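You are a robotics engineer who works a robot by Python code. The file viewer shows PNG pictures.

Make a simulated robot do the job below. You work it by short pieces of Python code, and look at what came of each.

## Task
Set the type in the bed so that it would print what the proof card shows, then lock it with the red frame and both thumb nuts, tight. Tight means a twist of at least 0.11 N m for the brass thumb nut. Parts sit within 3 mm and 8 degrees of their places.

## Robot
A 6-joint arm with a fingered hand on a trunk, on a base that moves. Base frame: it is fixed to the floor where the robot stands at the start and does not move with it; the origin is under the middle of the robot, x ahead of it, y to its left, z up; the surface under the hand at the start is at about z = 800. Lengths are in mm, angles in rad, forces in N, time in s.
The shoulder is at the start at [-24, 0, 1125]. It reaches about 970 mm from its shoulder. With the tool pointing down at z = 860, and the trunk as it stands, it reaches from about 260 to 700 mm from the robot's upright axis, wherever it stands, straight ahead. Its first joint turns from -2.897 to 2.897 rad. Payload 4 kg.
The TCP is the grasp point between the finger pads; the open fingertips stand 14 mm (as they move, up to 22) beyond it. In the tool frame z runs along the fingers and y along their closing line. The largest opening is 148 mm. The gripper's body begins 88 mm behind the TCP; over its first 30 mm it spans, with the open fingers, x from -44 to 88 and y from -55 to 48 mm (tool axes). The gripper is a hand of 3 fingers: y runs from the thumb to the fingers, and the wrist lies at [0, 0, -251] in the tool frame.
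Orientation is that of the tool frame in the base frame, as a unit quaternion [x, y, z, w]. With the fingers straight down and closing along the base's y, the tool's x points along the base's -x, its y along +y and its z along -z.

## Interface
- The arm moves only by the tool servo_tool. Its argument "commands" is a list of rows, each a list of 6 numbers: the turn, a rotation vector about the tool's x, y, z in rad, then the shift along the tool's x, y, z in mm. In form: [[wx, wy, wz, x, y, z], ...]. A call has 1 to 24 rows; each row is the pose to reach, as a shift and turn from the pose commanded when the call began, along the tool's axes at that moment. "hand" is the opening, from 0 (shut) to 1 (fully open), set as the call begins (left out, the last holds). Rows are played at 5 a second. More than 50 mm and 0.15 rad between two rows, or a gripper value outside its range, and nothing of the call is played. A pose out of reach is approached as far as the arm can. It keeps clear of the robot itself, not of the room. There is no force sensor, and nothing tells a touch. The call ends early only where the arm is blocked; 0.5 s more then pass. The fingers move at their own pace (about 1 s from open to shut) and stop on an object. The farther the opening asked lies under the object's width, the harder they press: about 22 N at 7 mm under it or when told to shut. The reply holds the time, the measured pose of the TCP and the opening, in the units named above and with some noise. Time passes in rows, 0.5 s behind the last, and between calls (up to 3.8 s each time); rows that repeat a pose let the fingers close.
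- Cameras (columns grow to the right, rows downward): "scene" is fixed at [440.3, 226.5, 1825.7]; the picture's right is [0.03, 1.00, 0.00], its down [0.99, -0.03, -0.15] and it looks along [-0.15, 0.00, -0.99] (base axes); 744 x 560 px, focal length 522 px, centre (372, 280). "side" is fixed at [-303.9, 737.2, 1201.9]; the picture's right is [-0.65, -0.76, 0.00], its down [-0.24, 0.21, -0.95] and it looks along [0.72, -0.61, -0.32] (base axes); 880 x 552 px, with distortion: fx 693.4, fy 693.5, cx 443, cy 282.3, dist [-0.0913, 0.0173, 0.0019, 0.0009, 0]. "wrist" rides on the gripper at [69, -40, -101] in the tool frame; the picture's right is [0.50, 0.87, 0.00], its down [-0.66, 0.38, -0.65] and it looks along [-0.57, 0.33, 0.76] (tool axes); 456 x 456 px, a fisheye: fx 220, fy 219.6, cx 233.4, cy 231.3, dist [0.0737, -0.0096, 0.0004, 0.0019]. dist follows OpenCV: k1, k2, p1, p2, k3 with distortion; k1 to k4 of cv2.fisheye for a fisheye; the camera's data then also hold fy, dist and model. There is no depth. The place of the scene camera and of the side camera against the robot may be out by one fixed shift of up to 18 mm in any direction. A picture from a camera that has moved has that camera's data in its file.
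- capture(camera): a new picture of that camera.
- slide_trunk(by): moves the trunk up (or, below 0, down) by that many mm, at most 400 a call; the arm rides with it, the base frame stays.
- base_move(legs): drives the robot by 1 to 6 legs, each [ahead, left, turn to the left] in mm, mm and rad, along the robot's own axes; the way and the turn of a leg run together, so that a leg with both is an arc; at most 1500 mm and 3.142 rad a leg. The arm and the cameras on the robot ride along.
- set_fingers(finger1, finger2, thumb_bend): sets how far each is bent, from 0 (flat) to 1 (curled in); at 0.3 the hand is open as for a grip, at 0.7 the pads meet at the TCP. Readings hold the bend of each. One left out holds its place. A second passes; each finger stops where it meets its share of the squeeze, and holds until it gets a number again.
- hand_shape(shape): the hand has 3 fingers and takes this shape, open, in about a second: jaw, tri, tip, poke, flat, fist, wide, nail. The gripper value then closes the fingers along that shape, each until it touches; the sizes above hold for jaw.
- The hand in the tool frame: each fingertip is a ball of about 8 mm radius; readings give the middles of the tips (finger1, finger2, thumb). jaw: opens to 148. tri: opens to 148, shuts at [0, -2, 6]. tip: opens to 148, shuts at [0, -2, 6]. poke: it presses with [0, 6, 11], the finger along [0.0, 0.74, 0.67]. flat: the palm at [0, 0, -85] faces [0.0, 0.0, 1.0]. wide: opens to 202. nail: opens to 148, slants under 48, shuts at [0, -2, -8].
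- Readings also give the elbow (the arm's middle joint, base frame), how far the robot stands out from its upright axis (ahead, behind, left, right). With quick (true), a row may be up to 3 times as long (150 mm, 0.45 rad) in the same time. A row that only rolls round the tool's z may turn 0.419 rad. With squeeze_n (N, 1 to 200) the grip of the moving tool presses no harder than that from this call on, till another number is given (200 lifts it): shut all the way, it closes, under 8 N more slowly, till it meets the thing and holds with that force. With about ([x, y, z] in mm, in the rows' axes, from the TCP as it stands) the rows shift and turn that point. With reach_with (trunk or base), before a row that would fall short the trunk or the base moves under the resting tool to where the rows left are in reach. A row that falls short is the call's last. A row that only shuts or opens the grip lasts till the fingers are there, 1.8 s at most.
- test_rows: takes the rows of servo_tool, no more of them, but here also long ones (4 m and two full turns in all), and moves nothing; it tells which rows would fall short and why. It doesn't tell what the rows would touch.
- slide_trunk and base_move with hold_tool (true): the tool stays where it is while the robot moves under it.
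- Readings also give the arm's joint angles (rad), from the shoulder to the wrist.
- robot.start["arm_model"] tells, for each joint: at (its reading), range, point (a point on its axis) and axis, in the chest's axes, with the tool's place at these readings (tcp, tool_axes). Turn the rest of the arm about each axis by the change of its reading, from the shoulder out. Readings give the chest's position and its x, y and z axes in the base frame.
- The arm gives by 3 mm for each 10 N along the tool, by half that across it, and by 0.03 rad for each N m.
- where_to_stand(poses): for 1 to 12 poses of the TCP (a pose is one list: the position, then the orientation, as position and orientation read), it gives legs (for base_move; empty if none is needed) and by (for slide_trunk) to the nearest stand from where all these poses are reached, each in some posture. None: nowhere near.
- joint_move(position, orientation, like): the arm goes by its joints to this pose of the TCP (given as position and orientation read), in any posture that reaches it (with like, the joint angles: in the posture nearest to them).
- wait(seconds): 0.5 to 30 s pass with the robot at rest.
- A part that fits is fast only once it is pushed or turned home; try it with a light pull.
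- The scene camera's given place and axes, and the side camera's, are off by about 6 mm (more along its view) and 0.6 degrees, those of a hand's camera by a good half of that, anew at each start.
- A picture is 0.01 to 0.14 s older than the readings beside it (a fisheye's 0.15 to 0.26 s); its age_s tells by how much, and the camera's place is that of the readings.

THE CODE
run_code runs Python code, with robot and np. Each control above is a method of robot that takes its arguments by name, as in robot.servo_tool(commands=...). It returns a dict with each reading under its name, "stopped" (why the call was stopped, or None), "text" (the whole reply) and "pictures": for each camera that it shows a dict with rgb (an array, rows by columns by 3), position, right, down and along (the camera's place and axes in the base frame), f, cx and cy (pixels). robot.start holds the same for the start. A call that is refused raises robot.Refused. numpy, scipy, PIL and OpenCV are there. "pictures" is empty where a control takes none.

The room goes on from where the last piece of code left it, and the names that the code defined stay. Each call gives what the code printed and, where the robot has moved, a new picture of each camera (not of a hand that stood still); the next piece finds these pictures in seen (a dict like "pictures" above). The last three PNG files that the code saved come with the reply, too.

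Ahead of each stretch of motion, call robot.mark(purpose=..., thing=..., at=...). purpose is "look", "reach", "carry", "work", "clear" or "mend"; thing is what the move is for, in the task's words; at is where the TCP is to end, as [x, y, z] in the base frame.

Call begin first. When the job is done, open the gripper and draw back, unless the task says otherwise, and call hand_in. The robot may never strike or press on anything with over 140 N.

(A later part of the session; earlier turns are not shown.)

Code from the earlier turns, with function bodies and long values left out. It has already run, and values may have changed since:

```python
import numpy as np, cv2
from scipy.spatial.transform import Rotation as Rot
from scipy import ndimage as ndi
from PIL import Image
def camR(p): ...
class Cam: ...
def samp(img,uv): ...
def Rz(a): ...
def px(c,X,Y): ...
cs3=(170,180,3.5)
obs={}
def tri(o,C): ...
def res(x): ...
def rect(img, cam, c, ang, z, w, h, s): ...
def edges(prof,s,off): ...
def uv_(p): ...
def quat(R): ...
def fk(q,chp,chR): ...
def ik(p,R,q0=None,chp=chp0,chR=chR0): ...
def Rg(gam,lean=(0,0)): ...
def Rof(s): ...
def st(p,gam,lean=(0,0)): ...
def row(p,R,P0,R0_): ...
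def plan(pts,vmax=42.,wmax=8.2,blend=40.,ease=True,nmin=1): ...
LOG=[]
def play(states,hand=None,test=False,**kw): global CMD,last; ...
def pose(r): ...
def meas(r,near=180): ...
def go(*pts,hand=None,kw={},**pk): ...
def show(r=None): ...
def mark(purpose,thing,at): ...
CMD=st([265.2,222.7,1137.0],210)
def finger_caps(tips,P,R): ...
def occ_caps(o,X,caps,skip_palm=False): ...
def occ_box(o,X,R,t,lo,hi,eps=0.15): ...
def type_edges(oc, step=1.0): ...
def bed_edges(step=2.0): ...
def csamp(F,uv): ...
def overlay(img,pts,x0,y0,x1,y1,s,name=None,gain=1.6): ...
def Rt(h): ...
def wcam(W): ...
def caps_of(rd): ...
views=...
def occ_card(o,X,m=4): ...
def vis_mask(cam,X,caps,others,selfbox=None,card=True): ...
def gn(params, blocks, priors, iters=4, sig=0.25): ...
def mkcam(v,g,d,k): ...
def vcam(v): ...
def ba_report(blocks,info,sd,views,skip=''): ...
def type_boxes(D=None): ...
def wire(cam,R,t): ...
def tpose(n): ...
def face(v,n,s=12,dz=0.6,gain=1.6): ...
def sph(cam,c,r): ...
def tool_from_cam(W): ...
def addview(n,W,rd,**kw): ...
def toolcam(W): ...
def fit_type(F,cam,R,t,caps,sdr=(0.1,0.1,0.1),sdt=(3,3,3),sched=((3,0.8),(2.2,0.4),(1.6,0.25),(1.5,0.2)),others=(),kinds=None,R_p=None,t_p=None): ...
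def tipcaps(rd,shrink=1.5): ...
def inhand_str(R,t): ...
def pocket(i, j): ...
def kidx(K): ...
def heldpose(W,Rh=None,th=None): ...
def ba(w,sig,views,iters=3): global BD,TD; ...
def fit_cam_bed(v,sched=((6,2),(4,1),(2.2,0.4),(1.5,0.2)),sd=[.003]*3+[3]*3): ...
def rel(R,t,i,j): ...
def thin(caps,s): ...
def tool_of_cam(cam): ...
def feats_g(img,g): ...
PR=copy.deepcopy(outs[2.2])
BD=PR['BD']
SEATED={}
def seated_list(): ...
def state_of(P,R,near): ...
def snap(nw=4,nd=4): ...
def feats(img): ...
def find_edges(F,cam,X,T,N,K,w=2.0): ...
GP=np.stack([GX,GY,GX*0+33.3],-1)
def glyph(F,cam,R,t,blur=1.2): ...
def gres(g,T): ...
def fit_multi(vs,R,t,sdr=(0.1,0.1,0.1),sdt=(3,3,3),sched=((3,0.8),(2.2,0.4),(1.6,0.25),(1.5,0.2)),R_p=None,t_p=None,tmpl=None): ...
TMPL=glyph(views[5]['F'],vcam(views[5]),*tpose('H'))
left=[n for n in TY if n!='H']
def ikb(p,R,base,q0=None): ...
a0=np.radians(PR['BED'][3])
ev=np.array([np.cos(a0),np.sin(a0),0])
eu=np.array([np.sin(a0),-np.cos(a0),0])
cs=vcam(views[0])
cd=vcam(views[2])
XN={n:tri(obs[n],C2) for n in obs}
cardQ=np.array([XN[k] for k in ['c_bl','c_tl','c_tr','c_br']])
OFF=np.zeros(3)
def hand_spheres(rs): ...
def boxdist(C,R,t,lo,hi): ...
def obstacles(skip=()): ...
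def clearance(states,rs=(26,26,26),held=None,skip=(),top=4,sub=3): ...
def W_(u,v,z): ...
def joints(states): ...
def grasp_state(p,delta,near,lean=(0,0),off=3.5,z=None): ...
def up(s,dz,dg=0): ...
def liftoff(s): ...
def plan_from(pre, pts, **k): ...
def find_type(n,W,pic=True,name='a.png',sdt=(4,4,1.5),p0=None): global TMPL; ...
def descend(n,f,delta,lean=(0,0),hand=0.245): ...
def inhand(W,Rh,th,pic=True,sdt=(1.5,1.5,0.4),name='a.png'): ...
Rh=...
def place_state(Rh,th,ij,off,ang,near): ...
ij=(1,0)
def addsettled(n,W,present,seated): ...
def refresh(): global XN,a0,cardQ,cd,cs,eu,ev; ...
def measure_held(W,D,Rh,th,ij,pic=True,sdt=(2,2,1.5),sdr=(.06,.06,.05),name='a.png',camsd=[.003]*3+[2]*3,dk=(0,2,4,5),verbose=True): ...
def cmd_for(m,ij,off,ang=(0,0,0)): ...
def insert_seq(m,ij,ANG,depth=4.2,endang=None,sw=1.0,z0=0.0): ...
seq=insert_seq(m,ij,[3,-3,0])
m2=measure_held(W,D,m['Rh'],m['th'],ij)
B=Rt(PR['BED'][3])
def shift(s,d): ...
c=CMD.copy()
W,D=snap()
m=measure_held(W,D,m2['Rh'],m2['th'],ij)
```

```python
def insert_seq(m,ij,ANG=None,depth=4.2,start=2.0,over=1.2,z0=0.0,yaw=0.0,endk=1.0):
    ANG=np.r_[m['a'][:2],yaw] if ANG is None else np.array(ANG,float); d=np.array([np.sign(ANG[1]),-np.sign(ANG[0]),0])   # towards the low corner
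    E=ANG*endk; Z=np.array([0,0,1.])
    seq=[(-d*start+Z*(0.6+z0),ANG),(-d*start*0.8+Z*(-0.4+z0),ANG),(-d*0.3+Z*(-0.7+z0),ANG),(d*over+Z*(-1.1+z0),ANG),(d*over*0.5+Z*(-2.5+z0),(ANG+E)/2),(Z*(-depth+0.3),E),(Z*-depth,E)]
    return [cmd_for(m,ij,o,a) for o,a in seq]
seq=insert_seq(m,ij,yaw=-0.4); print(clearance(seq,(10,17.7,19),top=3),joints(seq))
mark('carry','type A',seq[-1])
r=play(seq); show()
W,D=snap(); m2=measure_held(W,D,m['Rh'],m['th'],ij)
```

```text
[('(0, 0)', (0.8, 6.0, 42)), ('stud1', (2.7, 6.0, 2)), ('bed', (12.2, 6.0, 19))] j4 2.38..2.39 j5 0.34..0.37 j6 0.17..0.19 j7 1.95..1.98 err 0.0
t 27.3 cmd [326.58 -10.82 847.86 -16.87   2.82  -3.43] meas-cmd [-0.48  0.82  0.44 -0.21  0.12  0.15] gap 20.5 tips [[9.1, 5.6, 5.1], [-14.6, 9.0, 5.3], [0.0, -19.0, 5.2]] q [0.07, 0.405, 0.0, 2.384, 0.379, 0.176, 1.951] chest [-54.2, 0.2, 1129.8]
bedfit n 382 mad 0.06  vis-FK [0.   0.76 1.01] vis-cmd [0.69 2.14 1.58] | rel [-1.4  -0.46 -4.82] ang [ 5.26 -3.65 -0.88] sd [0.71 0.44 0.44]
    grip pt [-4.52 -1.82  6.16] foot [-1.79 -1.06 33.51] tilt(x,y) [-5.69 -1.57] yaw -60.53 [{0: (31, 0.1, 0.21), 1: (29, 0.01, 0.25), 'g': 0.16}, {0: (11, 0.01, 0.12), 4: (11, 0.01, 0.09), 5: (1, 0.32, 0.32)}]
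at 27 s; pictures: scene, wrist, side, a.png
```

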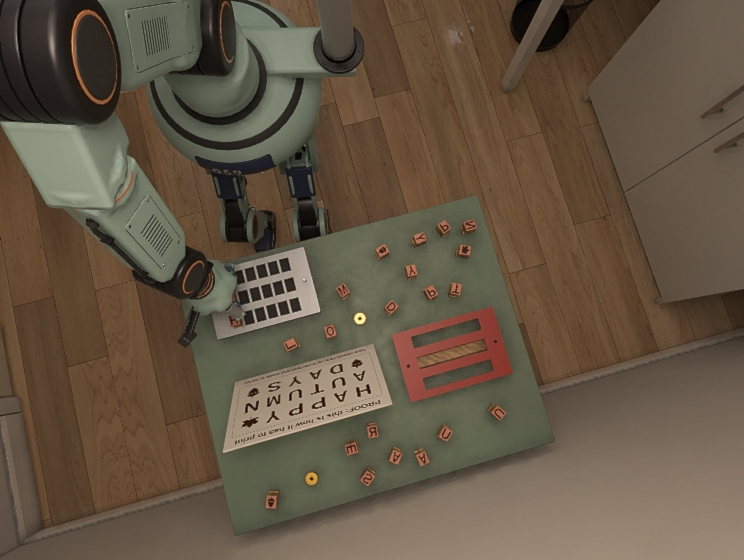

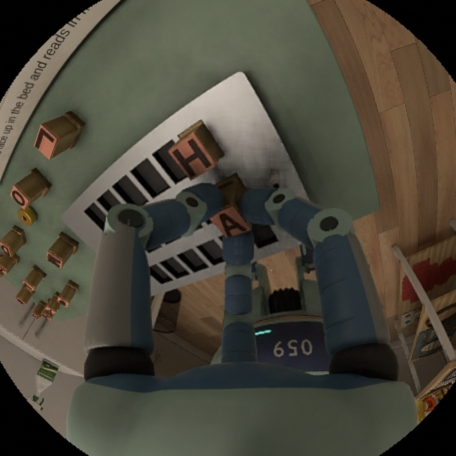

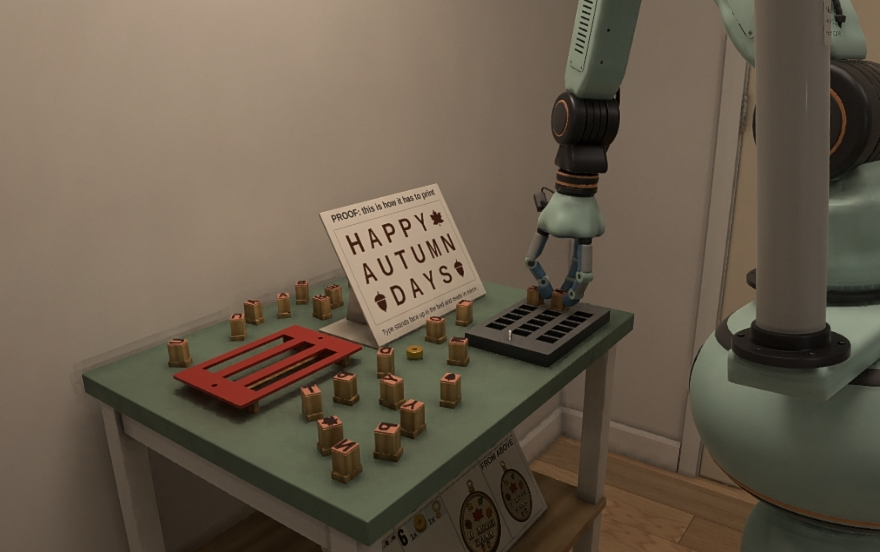

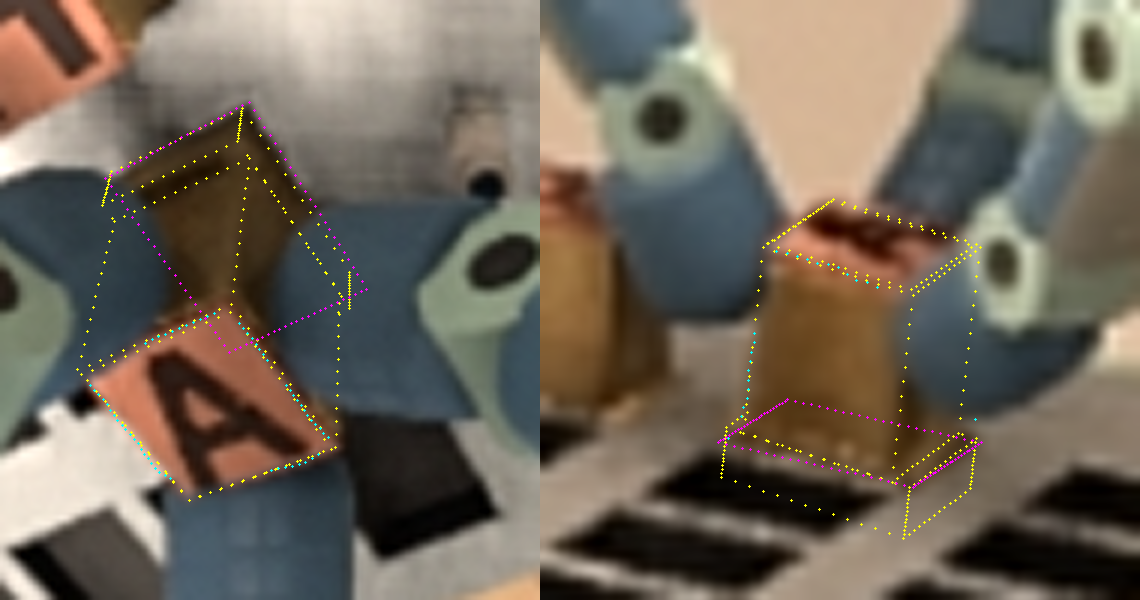

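```python
SEATED[ij]='A'
def release_rows(s):
    a=up(s,0.0); b=up(s,9); c=up(s,26); c[4:]*=0.7; return [a,b,c]
a=up(CMD,46); a[4:]=0
mark('clear','type A',a)
pre=release_rows(CMD)
r=play(pre+[up(a,-5),a],hand=0.18); show()
bv=-40*eu+45*ev; print(bv)
mark('reach','acorn type',np.r_[PR['t_ac2'][:2],834])
r=robot.base_move(legs=[[float(bv[0]),float(bv[1]),0.0]]); last=r; print(r['text'])
```

```text
t 29.1 cmd [326.58 -10.82 893.86 -16.87   0.     0.  ] meas-cmd [-1.88 -0.78  0.34 -0.16  0.11 -0.05] gap 27.7 tips [[17.8, 10.5, 5.0], [-17.6, 11.5, 6.1], [0.6, -21.3, 5.3]] q [0.033, 0.284, 0.0, 2.347, 0.014, 0.374, 2.344] chest [-54.6, 0.2, 1129.8]
[33.93 49.74  0.  ]
clock: 30.5
position: [358.2, 38.0, 893.5]
orientation: [0.917, -0.399, 0.0, -0.001]
finger_gap: 27.7
shape: jaw
bend: [0.63, 0.63, 0.62]
fingertips: [[17.8, 10.5, 5.0], [-17.6, 11.5, 6.1], [0.6, -21.3, 5.3]]
joint angles: [0.033, 0.286, 0.0, 2.347, 0.016, 0.375, 2.344]
elbow: [194.7, 45.9, 1451.3]
trunk travel left (down, up): [-275.0, 42.0]
robot x, y, heading: [32.9, 50.3, -0.004]
stands out: [430.0, 278.0, 335.0, 260.0]
chest position: [-21.3, 50.3, 1129.4]
chest axes: [[0.9912, -0.0001, -0.1326], [0.0, 1.0, -0.0004], [0.1326, 0.0004, 0.9912]]
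at 31 s; pictures: scene, wrist, side
```

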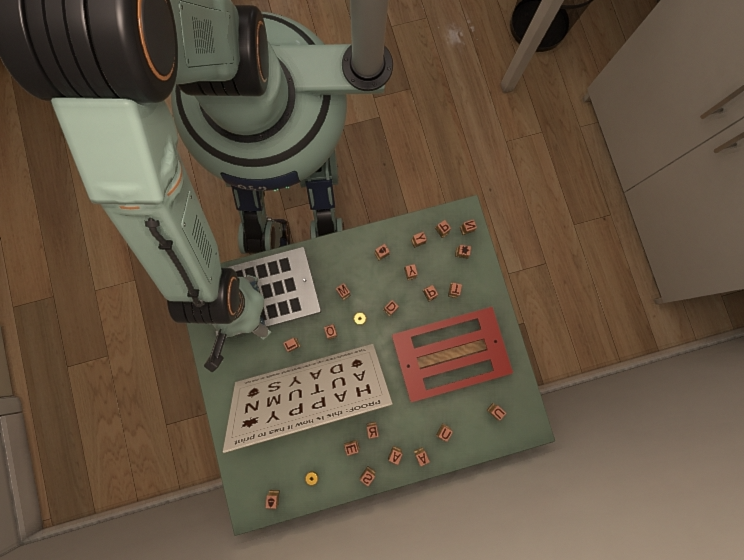

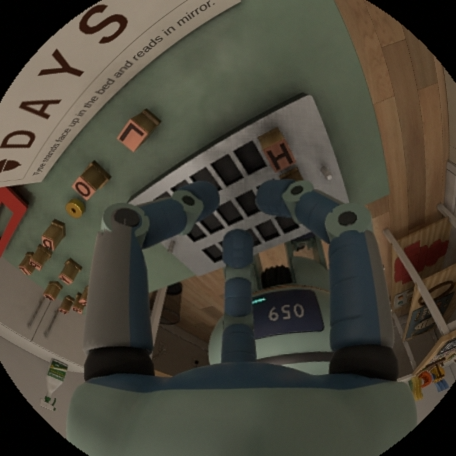

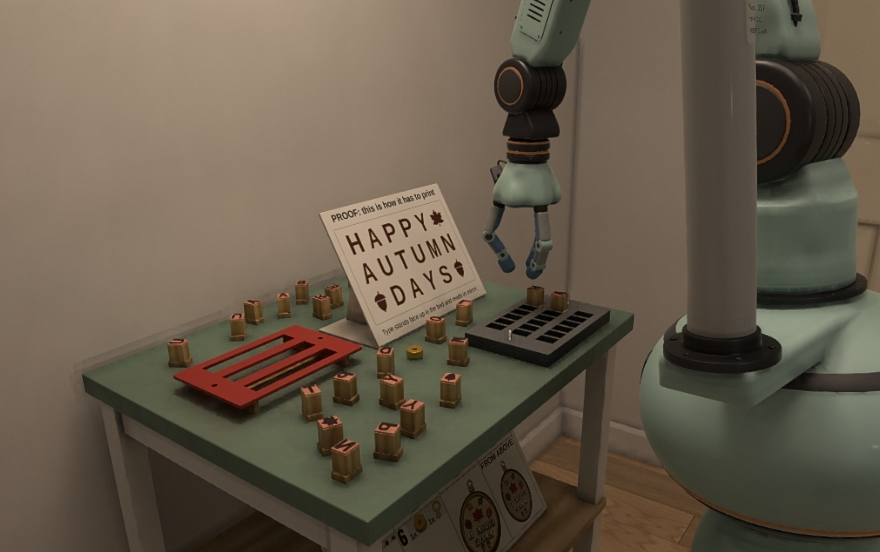

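```python
def rebase(prev,new):
    global CMD
    R0_,R1_=np.array(prev['chest axes']).T,np.array(new['chest axes']).T; dR=R1_@R0_.T; U,_,Vt=np.linalg.svd(dR); dR=U@Vt
    CMD=state_of(np.array(new['chest position'])+dR@(CMD[:3]-np.array(prev['chest position'])),dR@Rof(CMD),CMD[3])
prev=dict(LOG[-1][1]); prev['chest position']=[-54.5,0.3,1129.8]; rebase(prev,last); show()
def bed_check(W,camsd=[.005]*3+[4]*3,extra=[]):
    P,R=tool_from_cam(W); c0=Cam(W); c0.t=c0.t+OFF; P=P+OFF
    v=dict(n='tmp',c0=c0,g='w',F=feats(W['rgb']),caps=finger_caps(W['rd']['fingertips'],P,R)[:6],seated=seated_list()+extra)
    d,inf=fit_cam_bed(v,sd=camsd); cw=mkcam(v,PR['Gw'],d,PR['Kw']); P2,R2=tool_of_cam(cw); print('bed n',inf['n'],round(inf['mad'],2),'vis-FK',P2-P,np.degrees(Rot.from_matrix(R2@R.T).as_rotvec()),'vis-cmd',state_of(P2-OFF,R2,CMD[3])-CMD); return cw
W,D=snap(); cw=bed_check(W)
def bed_view(D,name='b.png'):
    overlay(D['rgb'],[(wire(cd,*q)[::2],(255,255,0)) for q in seated_list()],470,275,610,360,9,name,gain=2)
bed_view(D)
def ease_out(path):
    path=list(path); a,b=path[-2],path[-1]; return np.array(path[:-1]+[b+(a-b)*0.25,b+(a-b)*0.02,b][:3]) if np.linalg.norm((a-b)[:3])>4 else np.array(path+[b])
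gs=grasp_state(PR['t_ac2'],330,146); hov=up(gs,30); print(gs,uv_(gs))
path=plan([CMD,st(W_(185,450,893),20),st(W_(195,615,890),70),st(W_(135,672,880),125),hov],blend=60); path=ease_out(path)
print(len(path),clearance(path,(22,22,22),top=5),joints(path)); print(clearance([hov,gs],skip=['ac2']))
```

```text
t 30.5 cmd [359.66  39.06 893.28 -16.87  -0.03   0.03] meas-cmd [-1.46 -1.06  0.22 -0.16  0.13 -0.07] gap 27.7 tips [[17.8, 10.5, 5.0], [-17.6, 11.5, 6.1], [0.6, -21.3, 5.3]] q [0.033, 0.286, 0.0, 2.347, 0.016, 0.375, 2.344] chest [-21.3, 50.3, 1129.4]
bed n 403 0.08 vis-FK [-1.23 -1.34  0.66] [0.11 0.18 0.02] vis-cmd [-1.4   0.23  0.45 -0.1   0.13  0.06]
[693.08  74.24 834.72 146.44   0.     0.  ] [ 96.47 690.34]
24 [('card', (8.6, 7.7, 49)), ('wall', (16.7, 23.0, 60)), ('ac2', (18.1, 22.7, 19)), ('(0, 0)', (32.3, 1.0, 19)), ('(1, 0)', (41.6, 0.3, 19))] j4 0.87..2.30 j5 -0.00..0.05 j6 0.40..1.10 j7 -0.42..2.24 err 0.0
[('wall', (16.7, 1.0, 60)), ('table', (20.2, 1.0, 0)), ('nut2', (29.8, 1.0, 3)), ('card', (37.7, 0.0, 61))]
at 31 s; pictures: b.png
```

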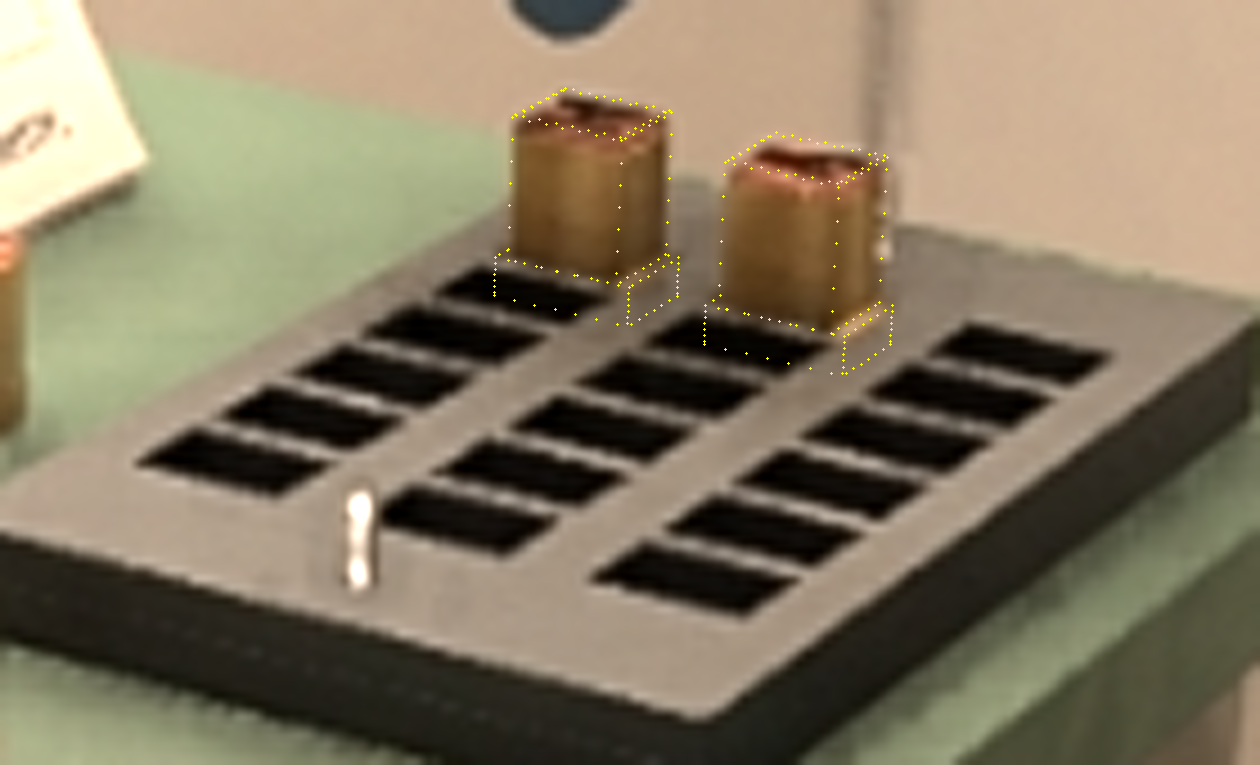

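```python
path=ease_out(plan([CMD,st(W_(205,440,893),18),st(W_(205,620,890),72),st(W_(135,675,880),125),hov],blend=60))
print(len(path),clearance(path,(22,22,22),top=3),joints(path))
mark('reach','acorn type',gs)
r=play(path); show()
W,_=snap(4,0); f=find_type('ac2',W,sdt=(4,4,0.6))
```

```text
24 [('wall', (16.7, 23.0, 60)), ('ac2', (18.1, 23.0, 38)), ('card', (23.1, 7.7, 49))] j4 0.87..2.30 j5 -0.00..0.06 j6 0.40..1.10 j7 -0.42..2.23 err 0.0
t 35.7 cmd [693.08  74.24 864.72 146.44   0.     0.  ] meas-cmd [-0.58 -1.04  2.38 -0.3   0.19 -0.12] gap 27.7 tips [[17.8, 10.5, 5.0], [-17.6, 11.5, 6.1], [0.6, -21.3, 5.3]] q [-0.033, 1.025, 0.0, 0.887, -0.003, 1.096, -0.422] chest [-21.5, 50.1, 1129.4]
ac2 found [694.2   68.24 799.42] 174.59 vs map [ 1.34 -2.51 -1.11] -1.86 {0: (20, -0.46, 0.46), 1: (31, 0.46, 0.46), 2: (46, 0.21, 0.23), 4: (55, 0.05, 0.16), 5: (10, 0.18, 0.39)} | vis tool-cmd [-0.86 -1.43  1.87]
at 36 s; pictures: scene, wrist, side, a.png
```

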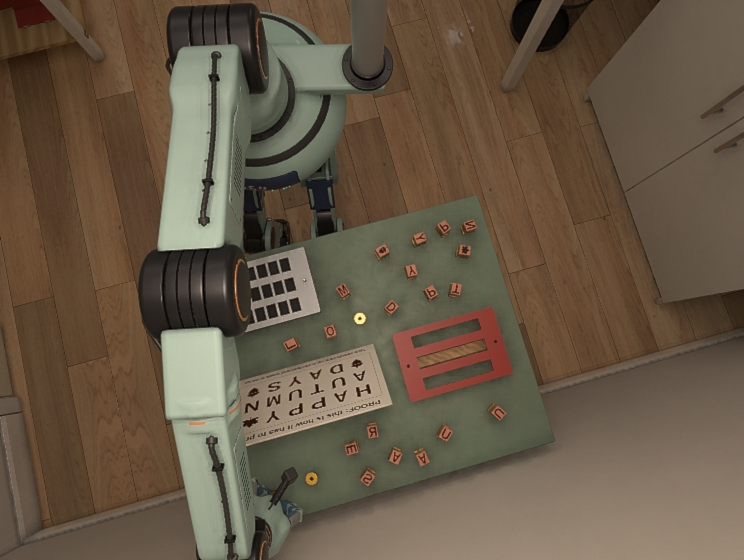

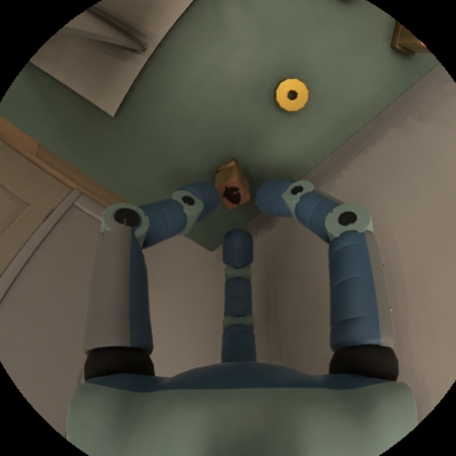

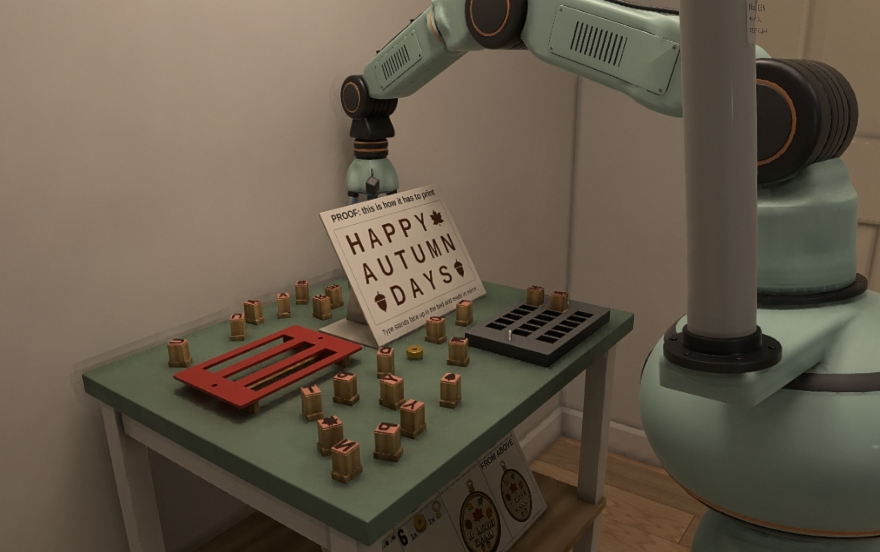

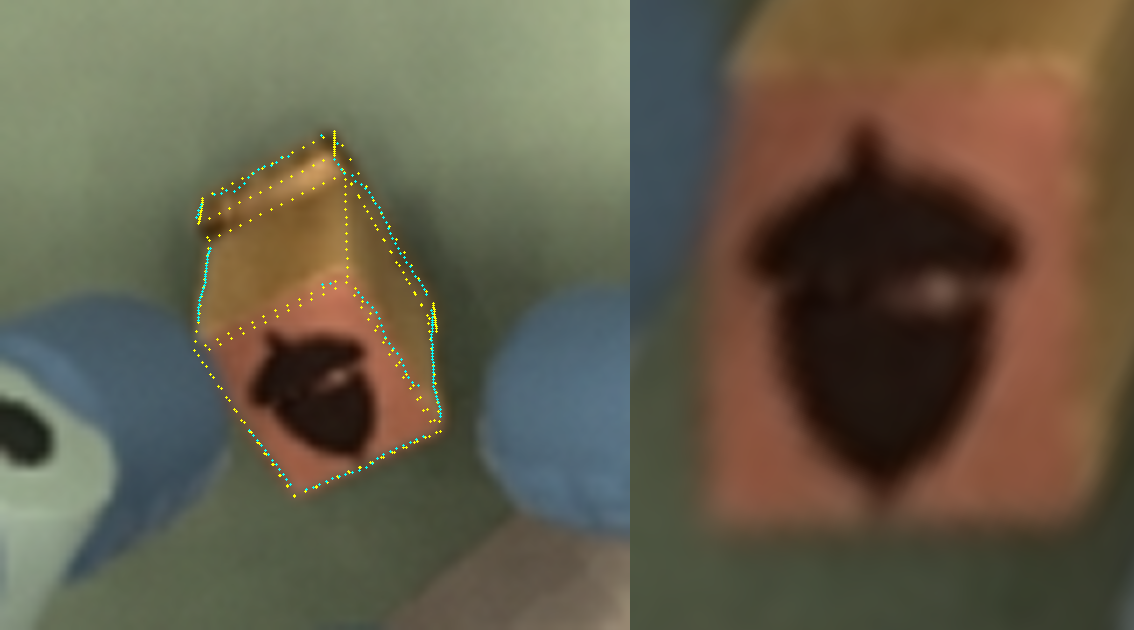

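```python
src=open('lib7.py').read().replace("sc[m]=-g[m,:,1]-0.7*g[m,:,0]","sc[m]=-g[m,:,1]+0.7*np.maximum(-g[m,:,0],0)*(g[m,:,1]<0)"); open('lib7.py','w').write(src); exec(src)
def descend(n,f,delta,lean=(0,0),hand=0.245,off=2.5):
    z=0.5*(f['z']+PR['ZT'][0]); gs=grasp_state(f['p'],delta,CMD[3],lean,z=z,off=off); err=state_of(f['P']-OFF,f['R'],CMD[3])-CMD; err[4:]=0; err[3]*=0.5
    gs=gs-err; k=lambda a,b:gs+(CMD-gs)*[a,a,b,a,a,a]
    rows=[k(0.1,0.68),k(0,0.25),k(0,0.02),gs]
    print('descend clearance',clearance([CMD]+rows,skip=[n],top=3))
    return play(rows,hand=hand)
def precheck(n,delta,off=2.5,pic=True):
    W,_=snap(4,0); f2=find_type(n,W,sdt=(4,4,0.7),pic=pic); Rh,th=f2['R'].T@f2['Rw'],f2['R'].T@(f2['tw']-f2['P'])
    gs=grasp_state(f2['p'],delta,CMD[3],CMD[4:],z=f2['z'],off=off); d=gs-state_of(f2['P']-OFF,f2['R'],CMD[3]); print(inhand_str(Rh,th),'| miss',d[:4]); return f2,Rh,th,d
r=descend('ac2',f,330,off=2.0); show()
f2,Rh,th,d=precheck('ac2',330,2.0)
```

```text
descend clearance [('wall', (15.2, 4.0, 60)), ('table', (17.8, 4.0, 0)), ('nut2', (31.7, 4.0, 4))]
t 36.8 cmd [695.25  71.66 832.3  144.71   0.     0.  ] meas-cmd [-0.25 -0.96  0.5   0.19  0.1  -0.06] gap 37.3 tips [[22.0, 13.3, 6.1], [-21.5, 13.3, 6.6], [-0.1, -25.9, 5.9]] q [-0.03, 1.089, 0.0, 0.855, -0.003, 1.065, -0.403] chest [-21.6, 50.1, 1129.4]
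ac2 found [693.68  68.76 799.08] 174.56 vs map [ 0.82 -1.99 -1.44] -1.88 {0: (43, -0.03, 0.11), 1: (43, 0.08, 0.11), 2: (52, 0.02, 0.22), 4: (37, 0.06, 0.12), 5: (10, 0.23, 0.23)} | vis tool-cmd [-0.85 -0.85  1.08]
grip pt [-1.55 -1.53  6.8 ] foot [-1.55 -1.65 34.3 ] tilt(x,y) [-0.01  0.25] yaw -59.72 | miss [-0.53 -0.06 -0.1  -0.28]
at 37 s; pictures: scene, wrist, side, a.png
```

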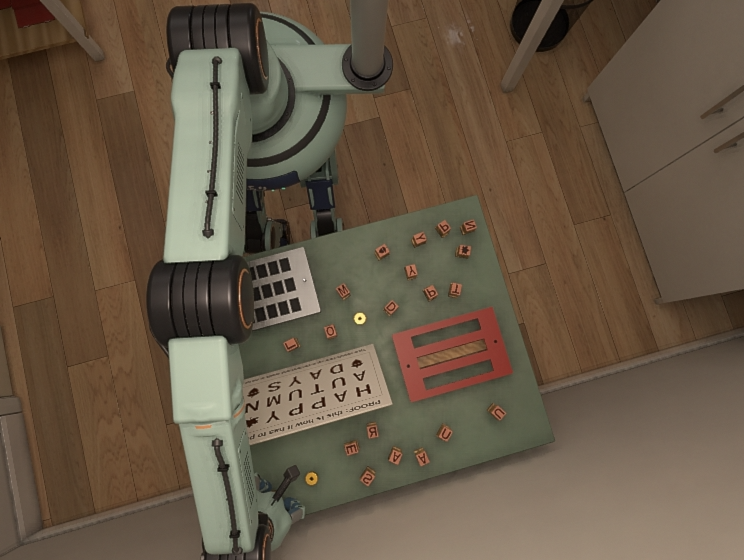

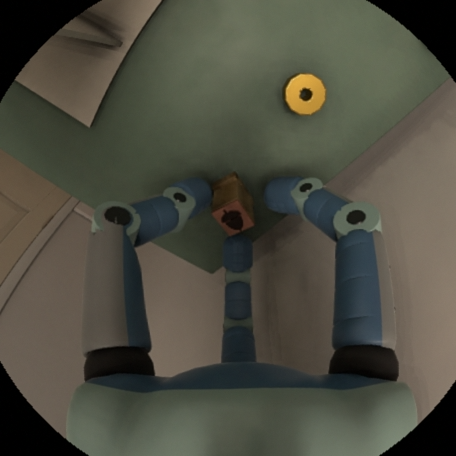

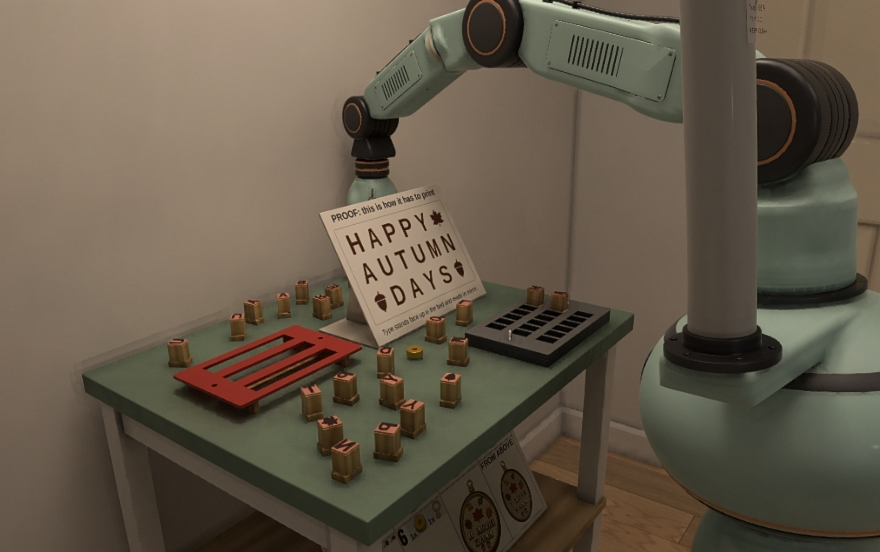

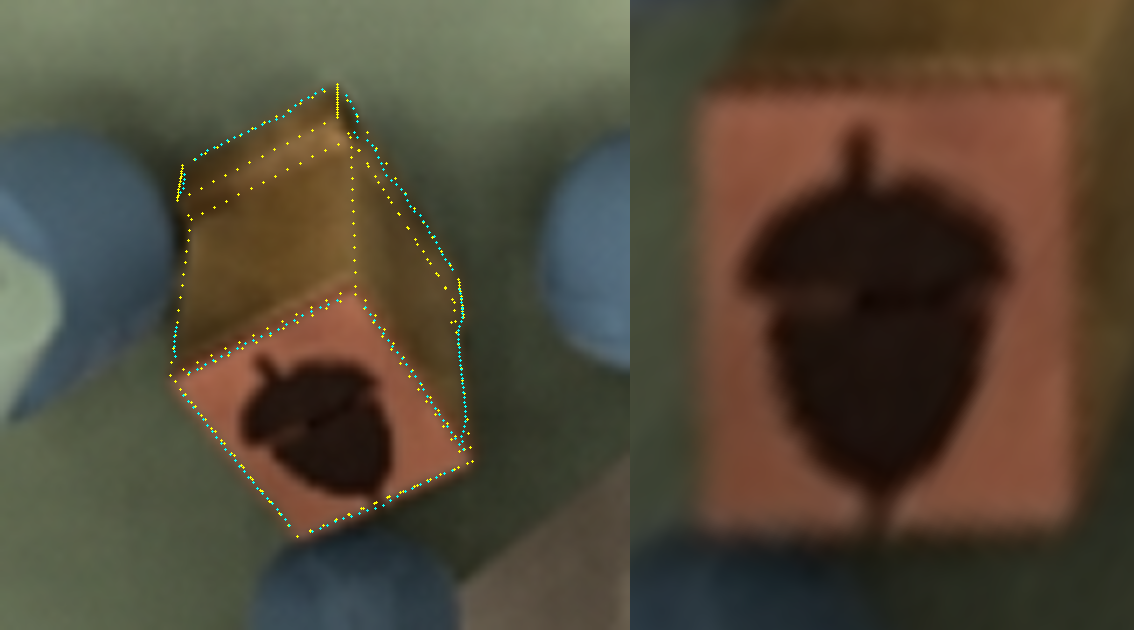

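```python
wp=st(W_(218,305,895),-10)
path=plan_from([CMD,CMD,up(CMD,7)],[up(CMD,35),st(W_(140,675,885),125),st(W_(210,620,893),72),st(W_(220,440,895),18),wp],blend=50)
print(len(path),clearance(path,(13,20,20),held=(Rh,th),skip=['ac2','table'],top=4),joints(path))
mark('carry','acorn type',pocket(2,0)+[0,0,29])
r=play(path,hand=0,squeeze_n=7); show(); left.remove('ac2')
W,_=snap(3,0); Rh,th=inhand(W,Rh,th-[0,0,1],sdt=(2,2,1.0))
if 15<r['finger_gap']<24:
    prev=last; bv=-135*eu-13*ev; r=robot.base_move(legs=[[float(bv[0]),float(bv[1]),0.0]]); last=r; rebase(prev,last); show(); print(r['stopped'],r['robot x, y, heading'],r['chest axes'],uv_(CMD))
    W,D=snap(); P,R=tool_from_cam(W); cw=bed_check(W,extra=[(R@Rh,P+R@th)]); Rh,th=inhand(W,Rh,th,sdt=(2,2,1.0),name='b.png')
```

```text
24 [('wall', (15.2, 2.0, 60)), ('card', (33.2, 14.3, 49)), ('nut2', (35.1, 0.0, 5)), ('stand', (56.5, 0.0, 61))] j4 0.84..2.22 j5 -0.00..0.15 j6 0.45..1.11 j7 -0.40..1.63 err 0.0
t 42.7 cmd [ 348.84 -137.32  895.    -10.      0.      0.  ] meas-cmd [-2.14 -0.48  0.5   0.01  0.25  0.03] gap 18.6 tips [[3.4, 2.4, 4.6], [-15.0, 8.8, 5.4], [-0.2, -20.4, 5.1]] q [0.517, 0.353, 0.0, 2.229, 0.159, 0.452, 1.613] chest [-21.4, 50.1, 1129.4]
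in hand grip pt [-1.15 -1.12  5.93] foot [-2.19 -0.98 33.41] tilt(x,y) [ 2.17 -0.31] yaw -61.71 {0: (6, 0.8, 0.8), 1: (16, -0.13, 0.36), 2: (26, 0.02, 0.55), 'g': 0.84}
t 44.6 cmd [304.46 -11.21 895.77 -10.09   0.04  -0.  ] meas-cmd [-4.16 -0.29  0.73 -0.05  0.1  -0.29] gap 18.6 tips [[3.4, 2.4, 4.6], [-15.0, 8.8, 5.4], [-0.2, -20.4, 5.1]] q [0.515, 0.351, 0.0, 2.231, 0.159, 0.447, 1.616] chest [-65.5, 176.6, 1130.3]
None [-10.2, 175.6, -0.002] [[0.9912, -0.0014, -0.1323], [0.0015, 1.0, 0.0007], [0.1323, -0.0009, 0.9912]] [ 84.89 292.6 ]
bed n 532 0.06 vis-FK [-0.2   2.57  1.09] [-0.19  0.04  0.09] vis-cmd [-2.61  4.53  0.73 -0.12 -0.09 -0.05]
in hand grip pt [-1.61 -0.47  6.19] foot [-3.55 -1.61 33.6 ] tilt(x,y) [4.04 2.37] yaw -56.65 {0: (7, 0.04, 0.07), 1: (7, 0.39, 0.39), 2: (42, 0.04, 0.12), 'g': 0.92}
at 45 s; pictures: scene, wrist, side, a.png, b.png
```

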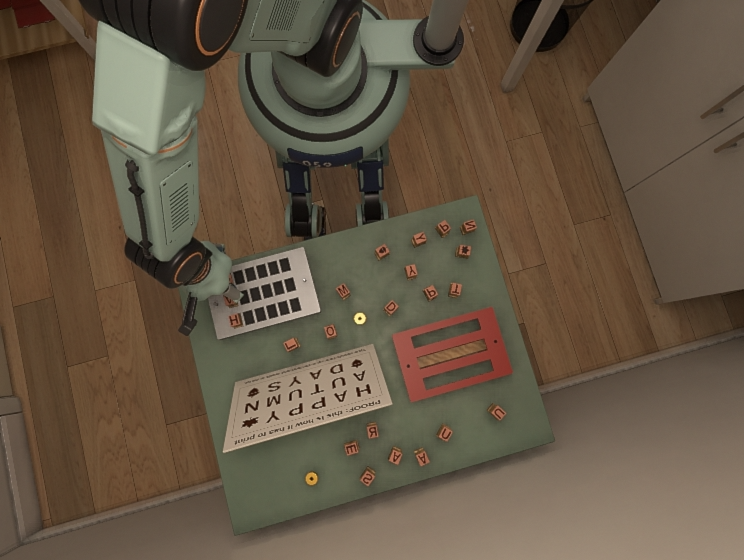

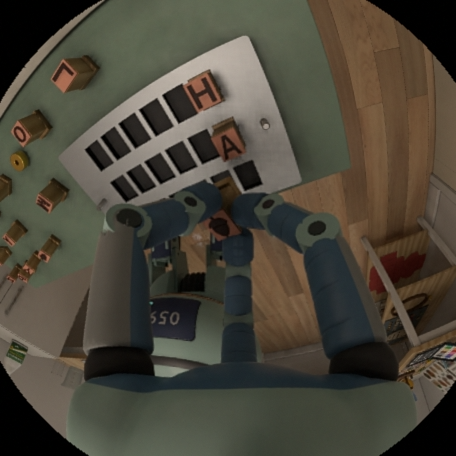

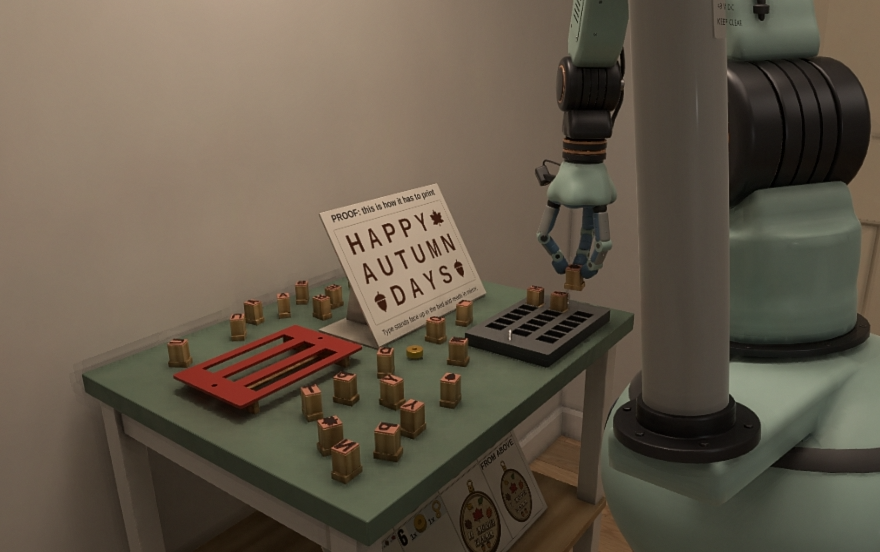

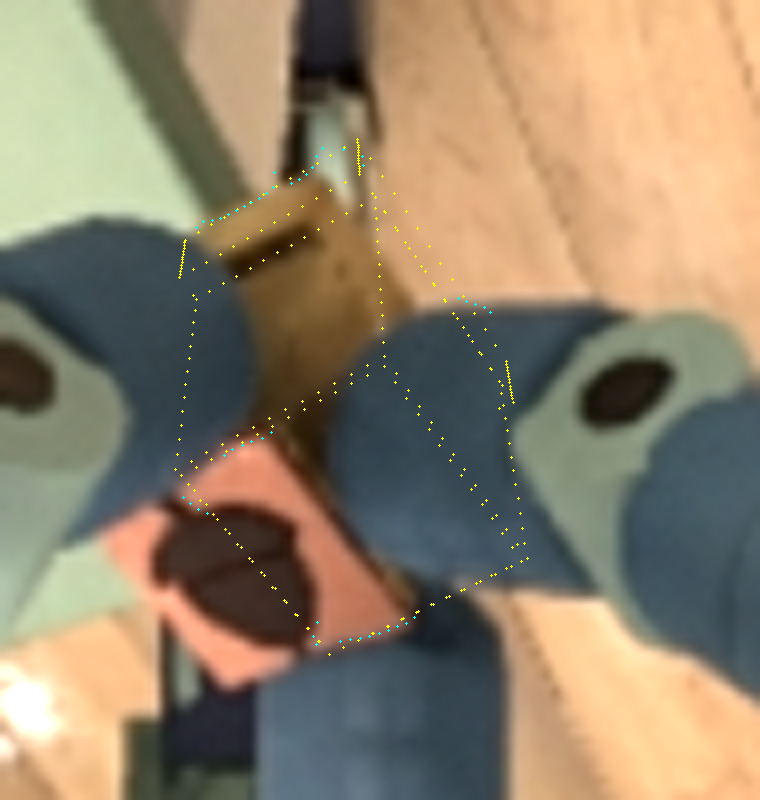

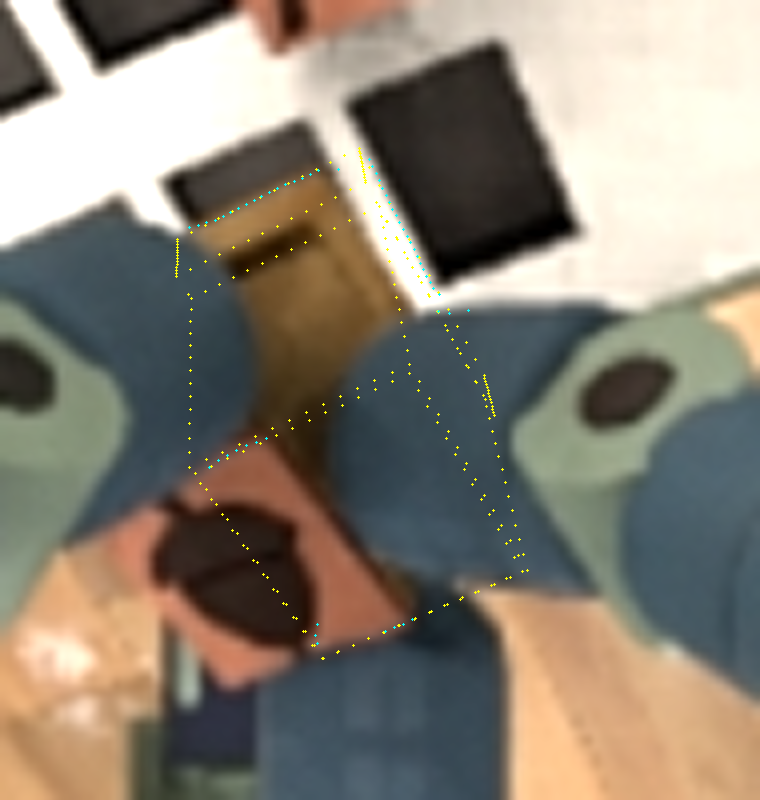

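```python
def coarse_inhand(W,Rh,th,rng=(14,5)):
    # slide the top face over the picture, tilting about the grip, and match the glyph
    F=feats(W['rgb']); tc=toolcam(W); T=(TMPL-TMPL.mean())/TMPL.std(); G=GP[::2,::2].reshape(-1,3); T=T[::2,::2].ravel(); best=(-2,)
    Y=ndi.gaussian_filter(F[1][...,0],0.7)
    du,dv=np.meshgrid(np.arange(-rng[0],rng[0]+.1,0.5),np.arange(-rng[1],rng[1]+.1,0.5)); Dm=np.c_[du.ravel(),dv.ravel(),np.zeros(du.size)]
    for ty in (-12,-6,0,6,12):
        for yw in (-5,0,5):
            Q=Rh@Rot.from_rotvec(np.radians([0,ty,0])).as_matrix()@Rz(np.radians(yw)); top=th+Rh@[0,0,33.3]; t0=top-Q@[0,0,33.3]
            g=samp(Y,tc.proj((G@Q.T+t0)[None]+(Dm@Rh.T)[:,None])); g=(g-g.mean(1,keepdims=True))/g.std(1,keepdims=True); sc=g@T/len(T); i=sc.argmax()
            if sc[i]>best[0]: best=(sc[i],Q,t0+Rh@Dm[i],ty,yw,Dm[i])
    print('coarse',round(best[0],2),best[3:]); return best[1],best[2]
def inhand(W,Rh,th,pic=True,sdt=(3,3,1.0),name='a.png',coarse=True):
    tc=toolcam(W); F=feats(W['rgb']); v=dict(F=F,cam=tc,caps=tipcaps(W['rd'],2.5),g='w',kinds=[0,1,2]); cands=[]
    R1,t1=coarse_inhand(W,Rh,th) if coarse else (Rh,th)
    for ty in ((-5,0,5) if coarse else (0,)):
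        Q=R1@Rot.from_rotvec(np.radians([0,ty,0])).as_matrix(); t0=t1+R1@[0,0,33.3]-Q@[0,0,33.3]
        R,t,o,s=fit_multi([v],Q,t0,sdt=sdt,sdr=(.08,.12,.08),tmpl=TMPL,sched=((3,0.8),(3,0.8),(2.2,0.4),(1.6,0.25),(1.5,0.2)))
        k=o[0]['rep'].get(2,(0,0,9)); cands.append((o[0]['rep']['g']+0.3*k[2]+0.005*(45-k[0]),R,t,o))
    _,R,t,o=min(cands,key=lambda c:c[0]); print('in hand',inhand_str(R,t),o[0]['rep'],[round(c[0],2) for c in cands])
    if pic: overlay(W['rgb'],[(wire(tc,R,t),(255,255,0)),(o[0]['e'],(0,255,255))],190,155,285,255,6,name,gain=2.2)
    return R,t
Rh0,th0=f2['R'].T@f2['Rw'],f2['R'].T@(f2['tw']-f2['P'])
Rh,th=inhand(W,Rh0,th0-[0,0,1.5],name='b.png')
OFF=np.array([-2.5,3.0,0.]); ij=(2,0)
m=measure_held(W,D,Rh,th,ij,pic=False,camsd=[.004]*3+[3]*3)
c=cd.proj(m['tw']+[0,0,15]).astype(int); overlay(D['rgb'],[(wire(cd,m['Rw'],m['tw']),(255,255,0)),(m['o'][1]['e'],(0,255,255))],c[0]-25,c[1]-25,c[0]+25,c[1]+25,12,'a.png',gain=2.2);
```

```text
coarse 0.79 (-12, 5, array([-8.5,  0. ,  0. ]))
in hand grip pt [-8.35 -5.49  5.57] foot [-4.71 -2.8  32.7 ] tilt(x,y) [-7.59 -5.61] yaw -59.45 {0: (18, 0.44, 0.44), 1: (27, 0.42, 0.53), 2: (41, -0.05, 0.15), 'g': 0.23} [0.39, 0.41, 0.3]
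bedfit n 560 mad 0.06  vis-FK [ 2.29 -0.44  1.09] vis-cmd [-0.12  1.52  0.73] | rel [-13.2   11.5   40.56] ang [ 0.61 -8.63  6.12] sd [0.33 0.17 0.32]
    grip pt [-10.17  -4.84   7.8 ] foot [-6.57 -2.86 34.99] tilt(x,y) [-7.49 -4.12] yaw -60.42 [{0: (21, 0.31, 0.33), 1: (22, 0.18, 0.35), 2: (2, -1.3, 1.3), 6: (8, -1.87, 1.87), 7: (18, -0.08, 0.12), 'g': 0.23}, {0: (13, -0.46, 0.46), 4: (20, 1.05, 1.05), 5: (6, 0.17, 0.91), 6: (13, 0.32, 0.45)}]
at 45 s; pictures: b.png, a.png
```

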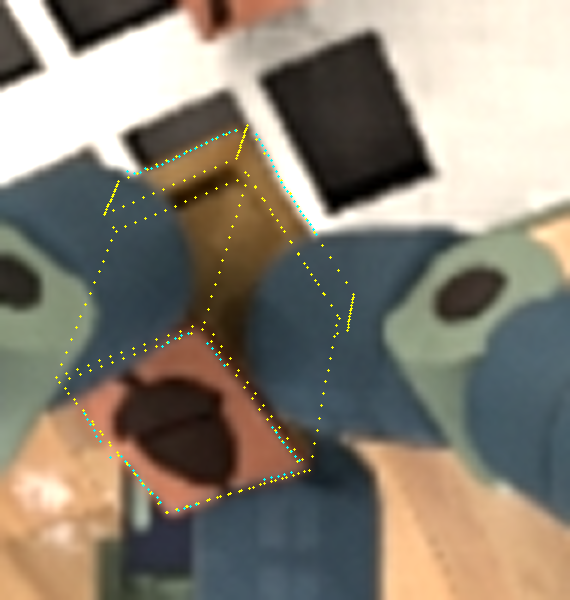

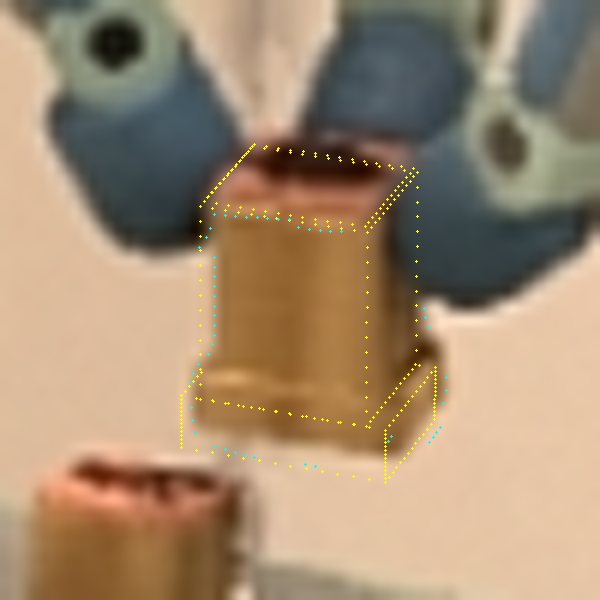

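```python
def approach(Rh,th,ij,ANG,near,start=2.6,h=4.0):
    ANG=np.array(ANG,float); d=np.array([np.sign(ANG[1]),-np.sign(ANG[0]),0]); Z=np.array([0,0,1.])
    P=lambda s,z:place_state(Rh,th,ij,-d*s+Z*z,ANG,near)
    return P(start+3,38),[P(start+3.0,h+11),P(start+1.2,h+3),P(start+0.1,h+0.2),P(start,h)]
ANG=[3.5,-4.0,0]
top,tail=approach(Rh,th,ij,ANG,-16,h=5)
path=np.vstack([plan([CMD,top],nmin=2),tail]); print(clearance(path,(4,17.5,20.4),held=(Rh,th),top=4),joints(path))
r=play(path); show()
W,D=snap(); m=measure_held(W,D,Rh,th,ij,camsd=[.004]*3+[3]*3)
```

```text
[('bed', (3.8, 6.0, 64)), ('(1, 0)', (5.4, 5.7, 39)), ('stud1', (23.9, 3.0, 79)), ('table', (24.2, 6.0, 64))] j4 2.18..2.21 j5 0.24..0.50 j6 0.43..0.51 j7 1.27..1.54 err 0.0
t 46.1 cmd [296.04 -29.69 857.87 -15.14   6.36  -3.  ] meas-cmd [-4.14  0.69  0.83  0.13 -0.38 -0.22] gap 18.6 tips [[3.4, 2.4, 4.6], [-15.0, 8.8, 5.4], [-0.2, -20.4, 5.1]] q [0.635, 0.471, 0.0, 2.213, 0.508, 0.417, 1.253] chest [-65.5, 176.8, 1128.6]
bedfit n 451 mad 0.06  vis-FK [ 1.6  -3.53  0.42] vis-cmd [-0.52 -0.85  0.87] | rel [2.13 1.61 5.01] ang [ 3.91 -2.76 -1.07] sd [0.22 0.17 0.16]
    grip pt [-9.1  -5.32  6.37] foot [-5.97 -3.12 33.61] tilt(x,y) [-6.5  -4.57] yaw -58.43 [{0: (19, 0.33, 0.33), 1: (28, -0.13, 0.44), 6: (18, -0.27, 0.3), 7: (10, 0.27, 0.27), 'g': 0.26}, {0: (11, -0.71, 0.71), 4: (20, -0.37, 0.59), 5: (6, 0.36, 0.36), 6: (17, -0.49, 0.49), 7: (13, -0.02, 0.06)}]
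at 46 s; pictures: scene, wrist, side, a.png
```

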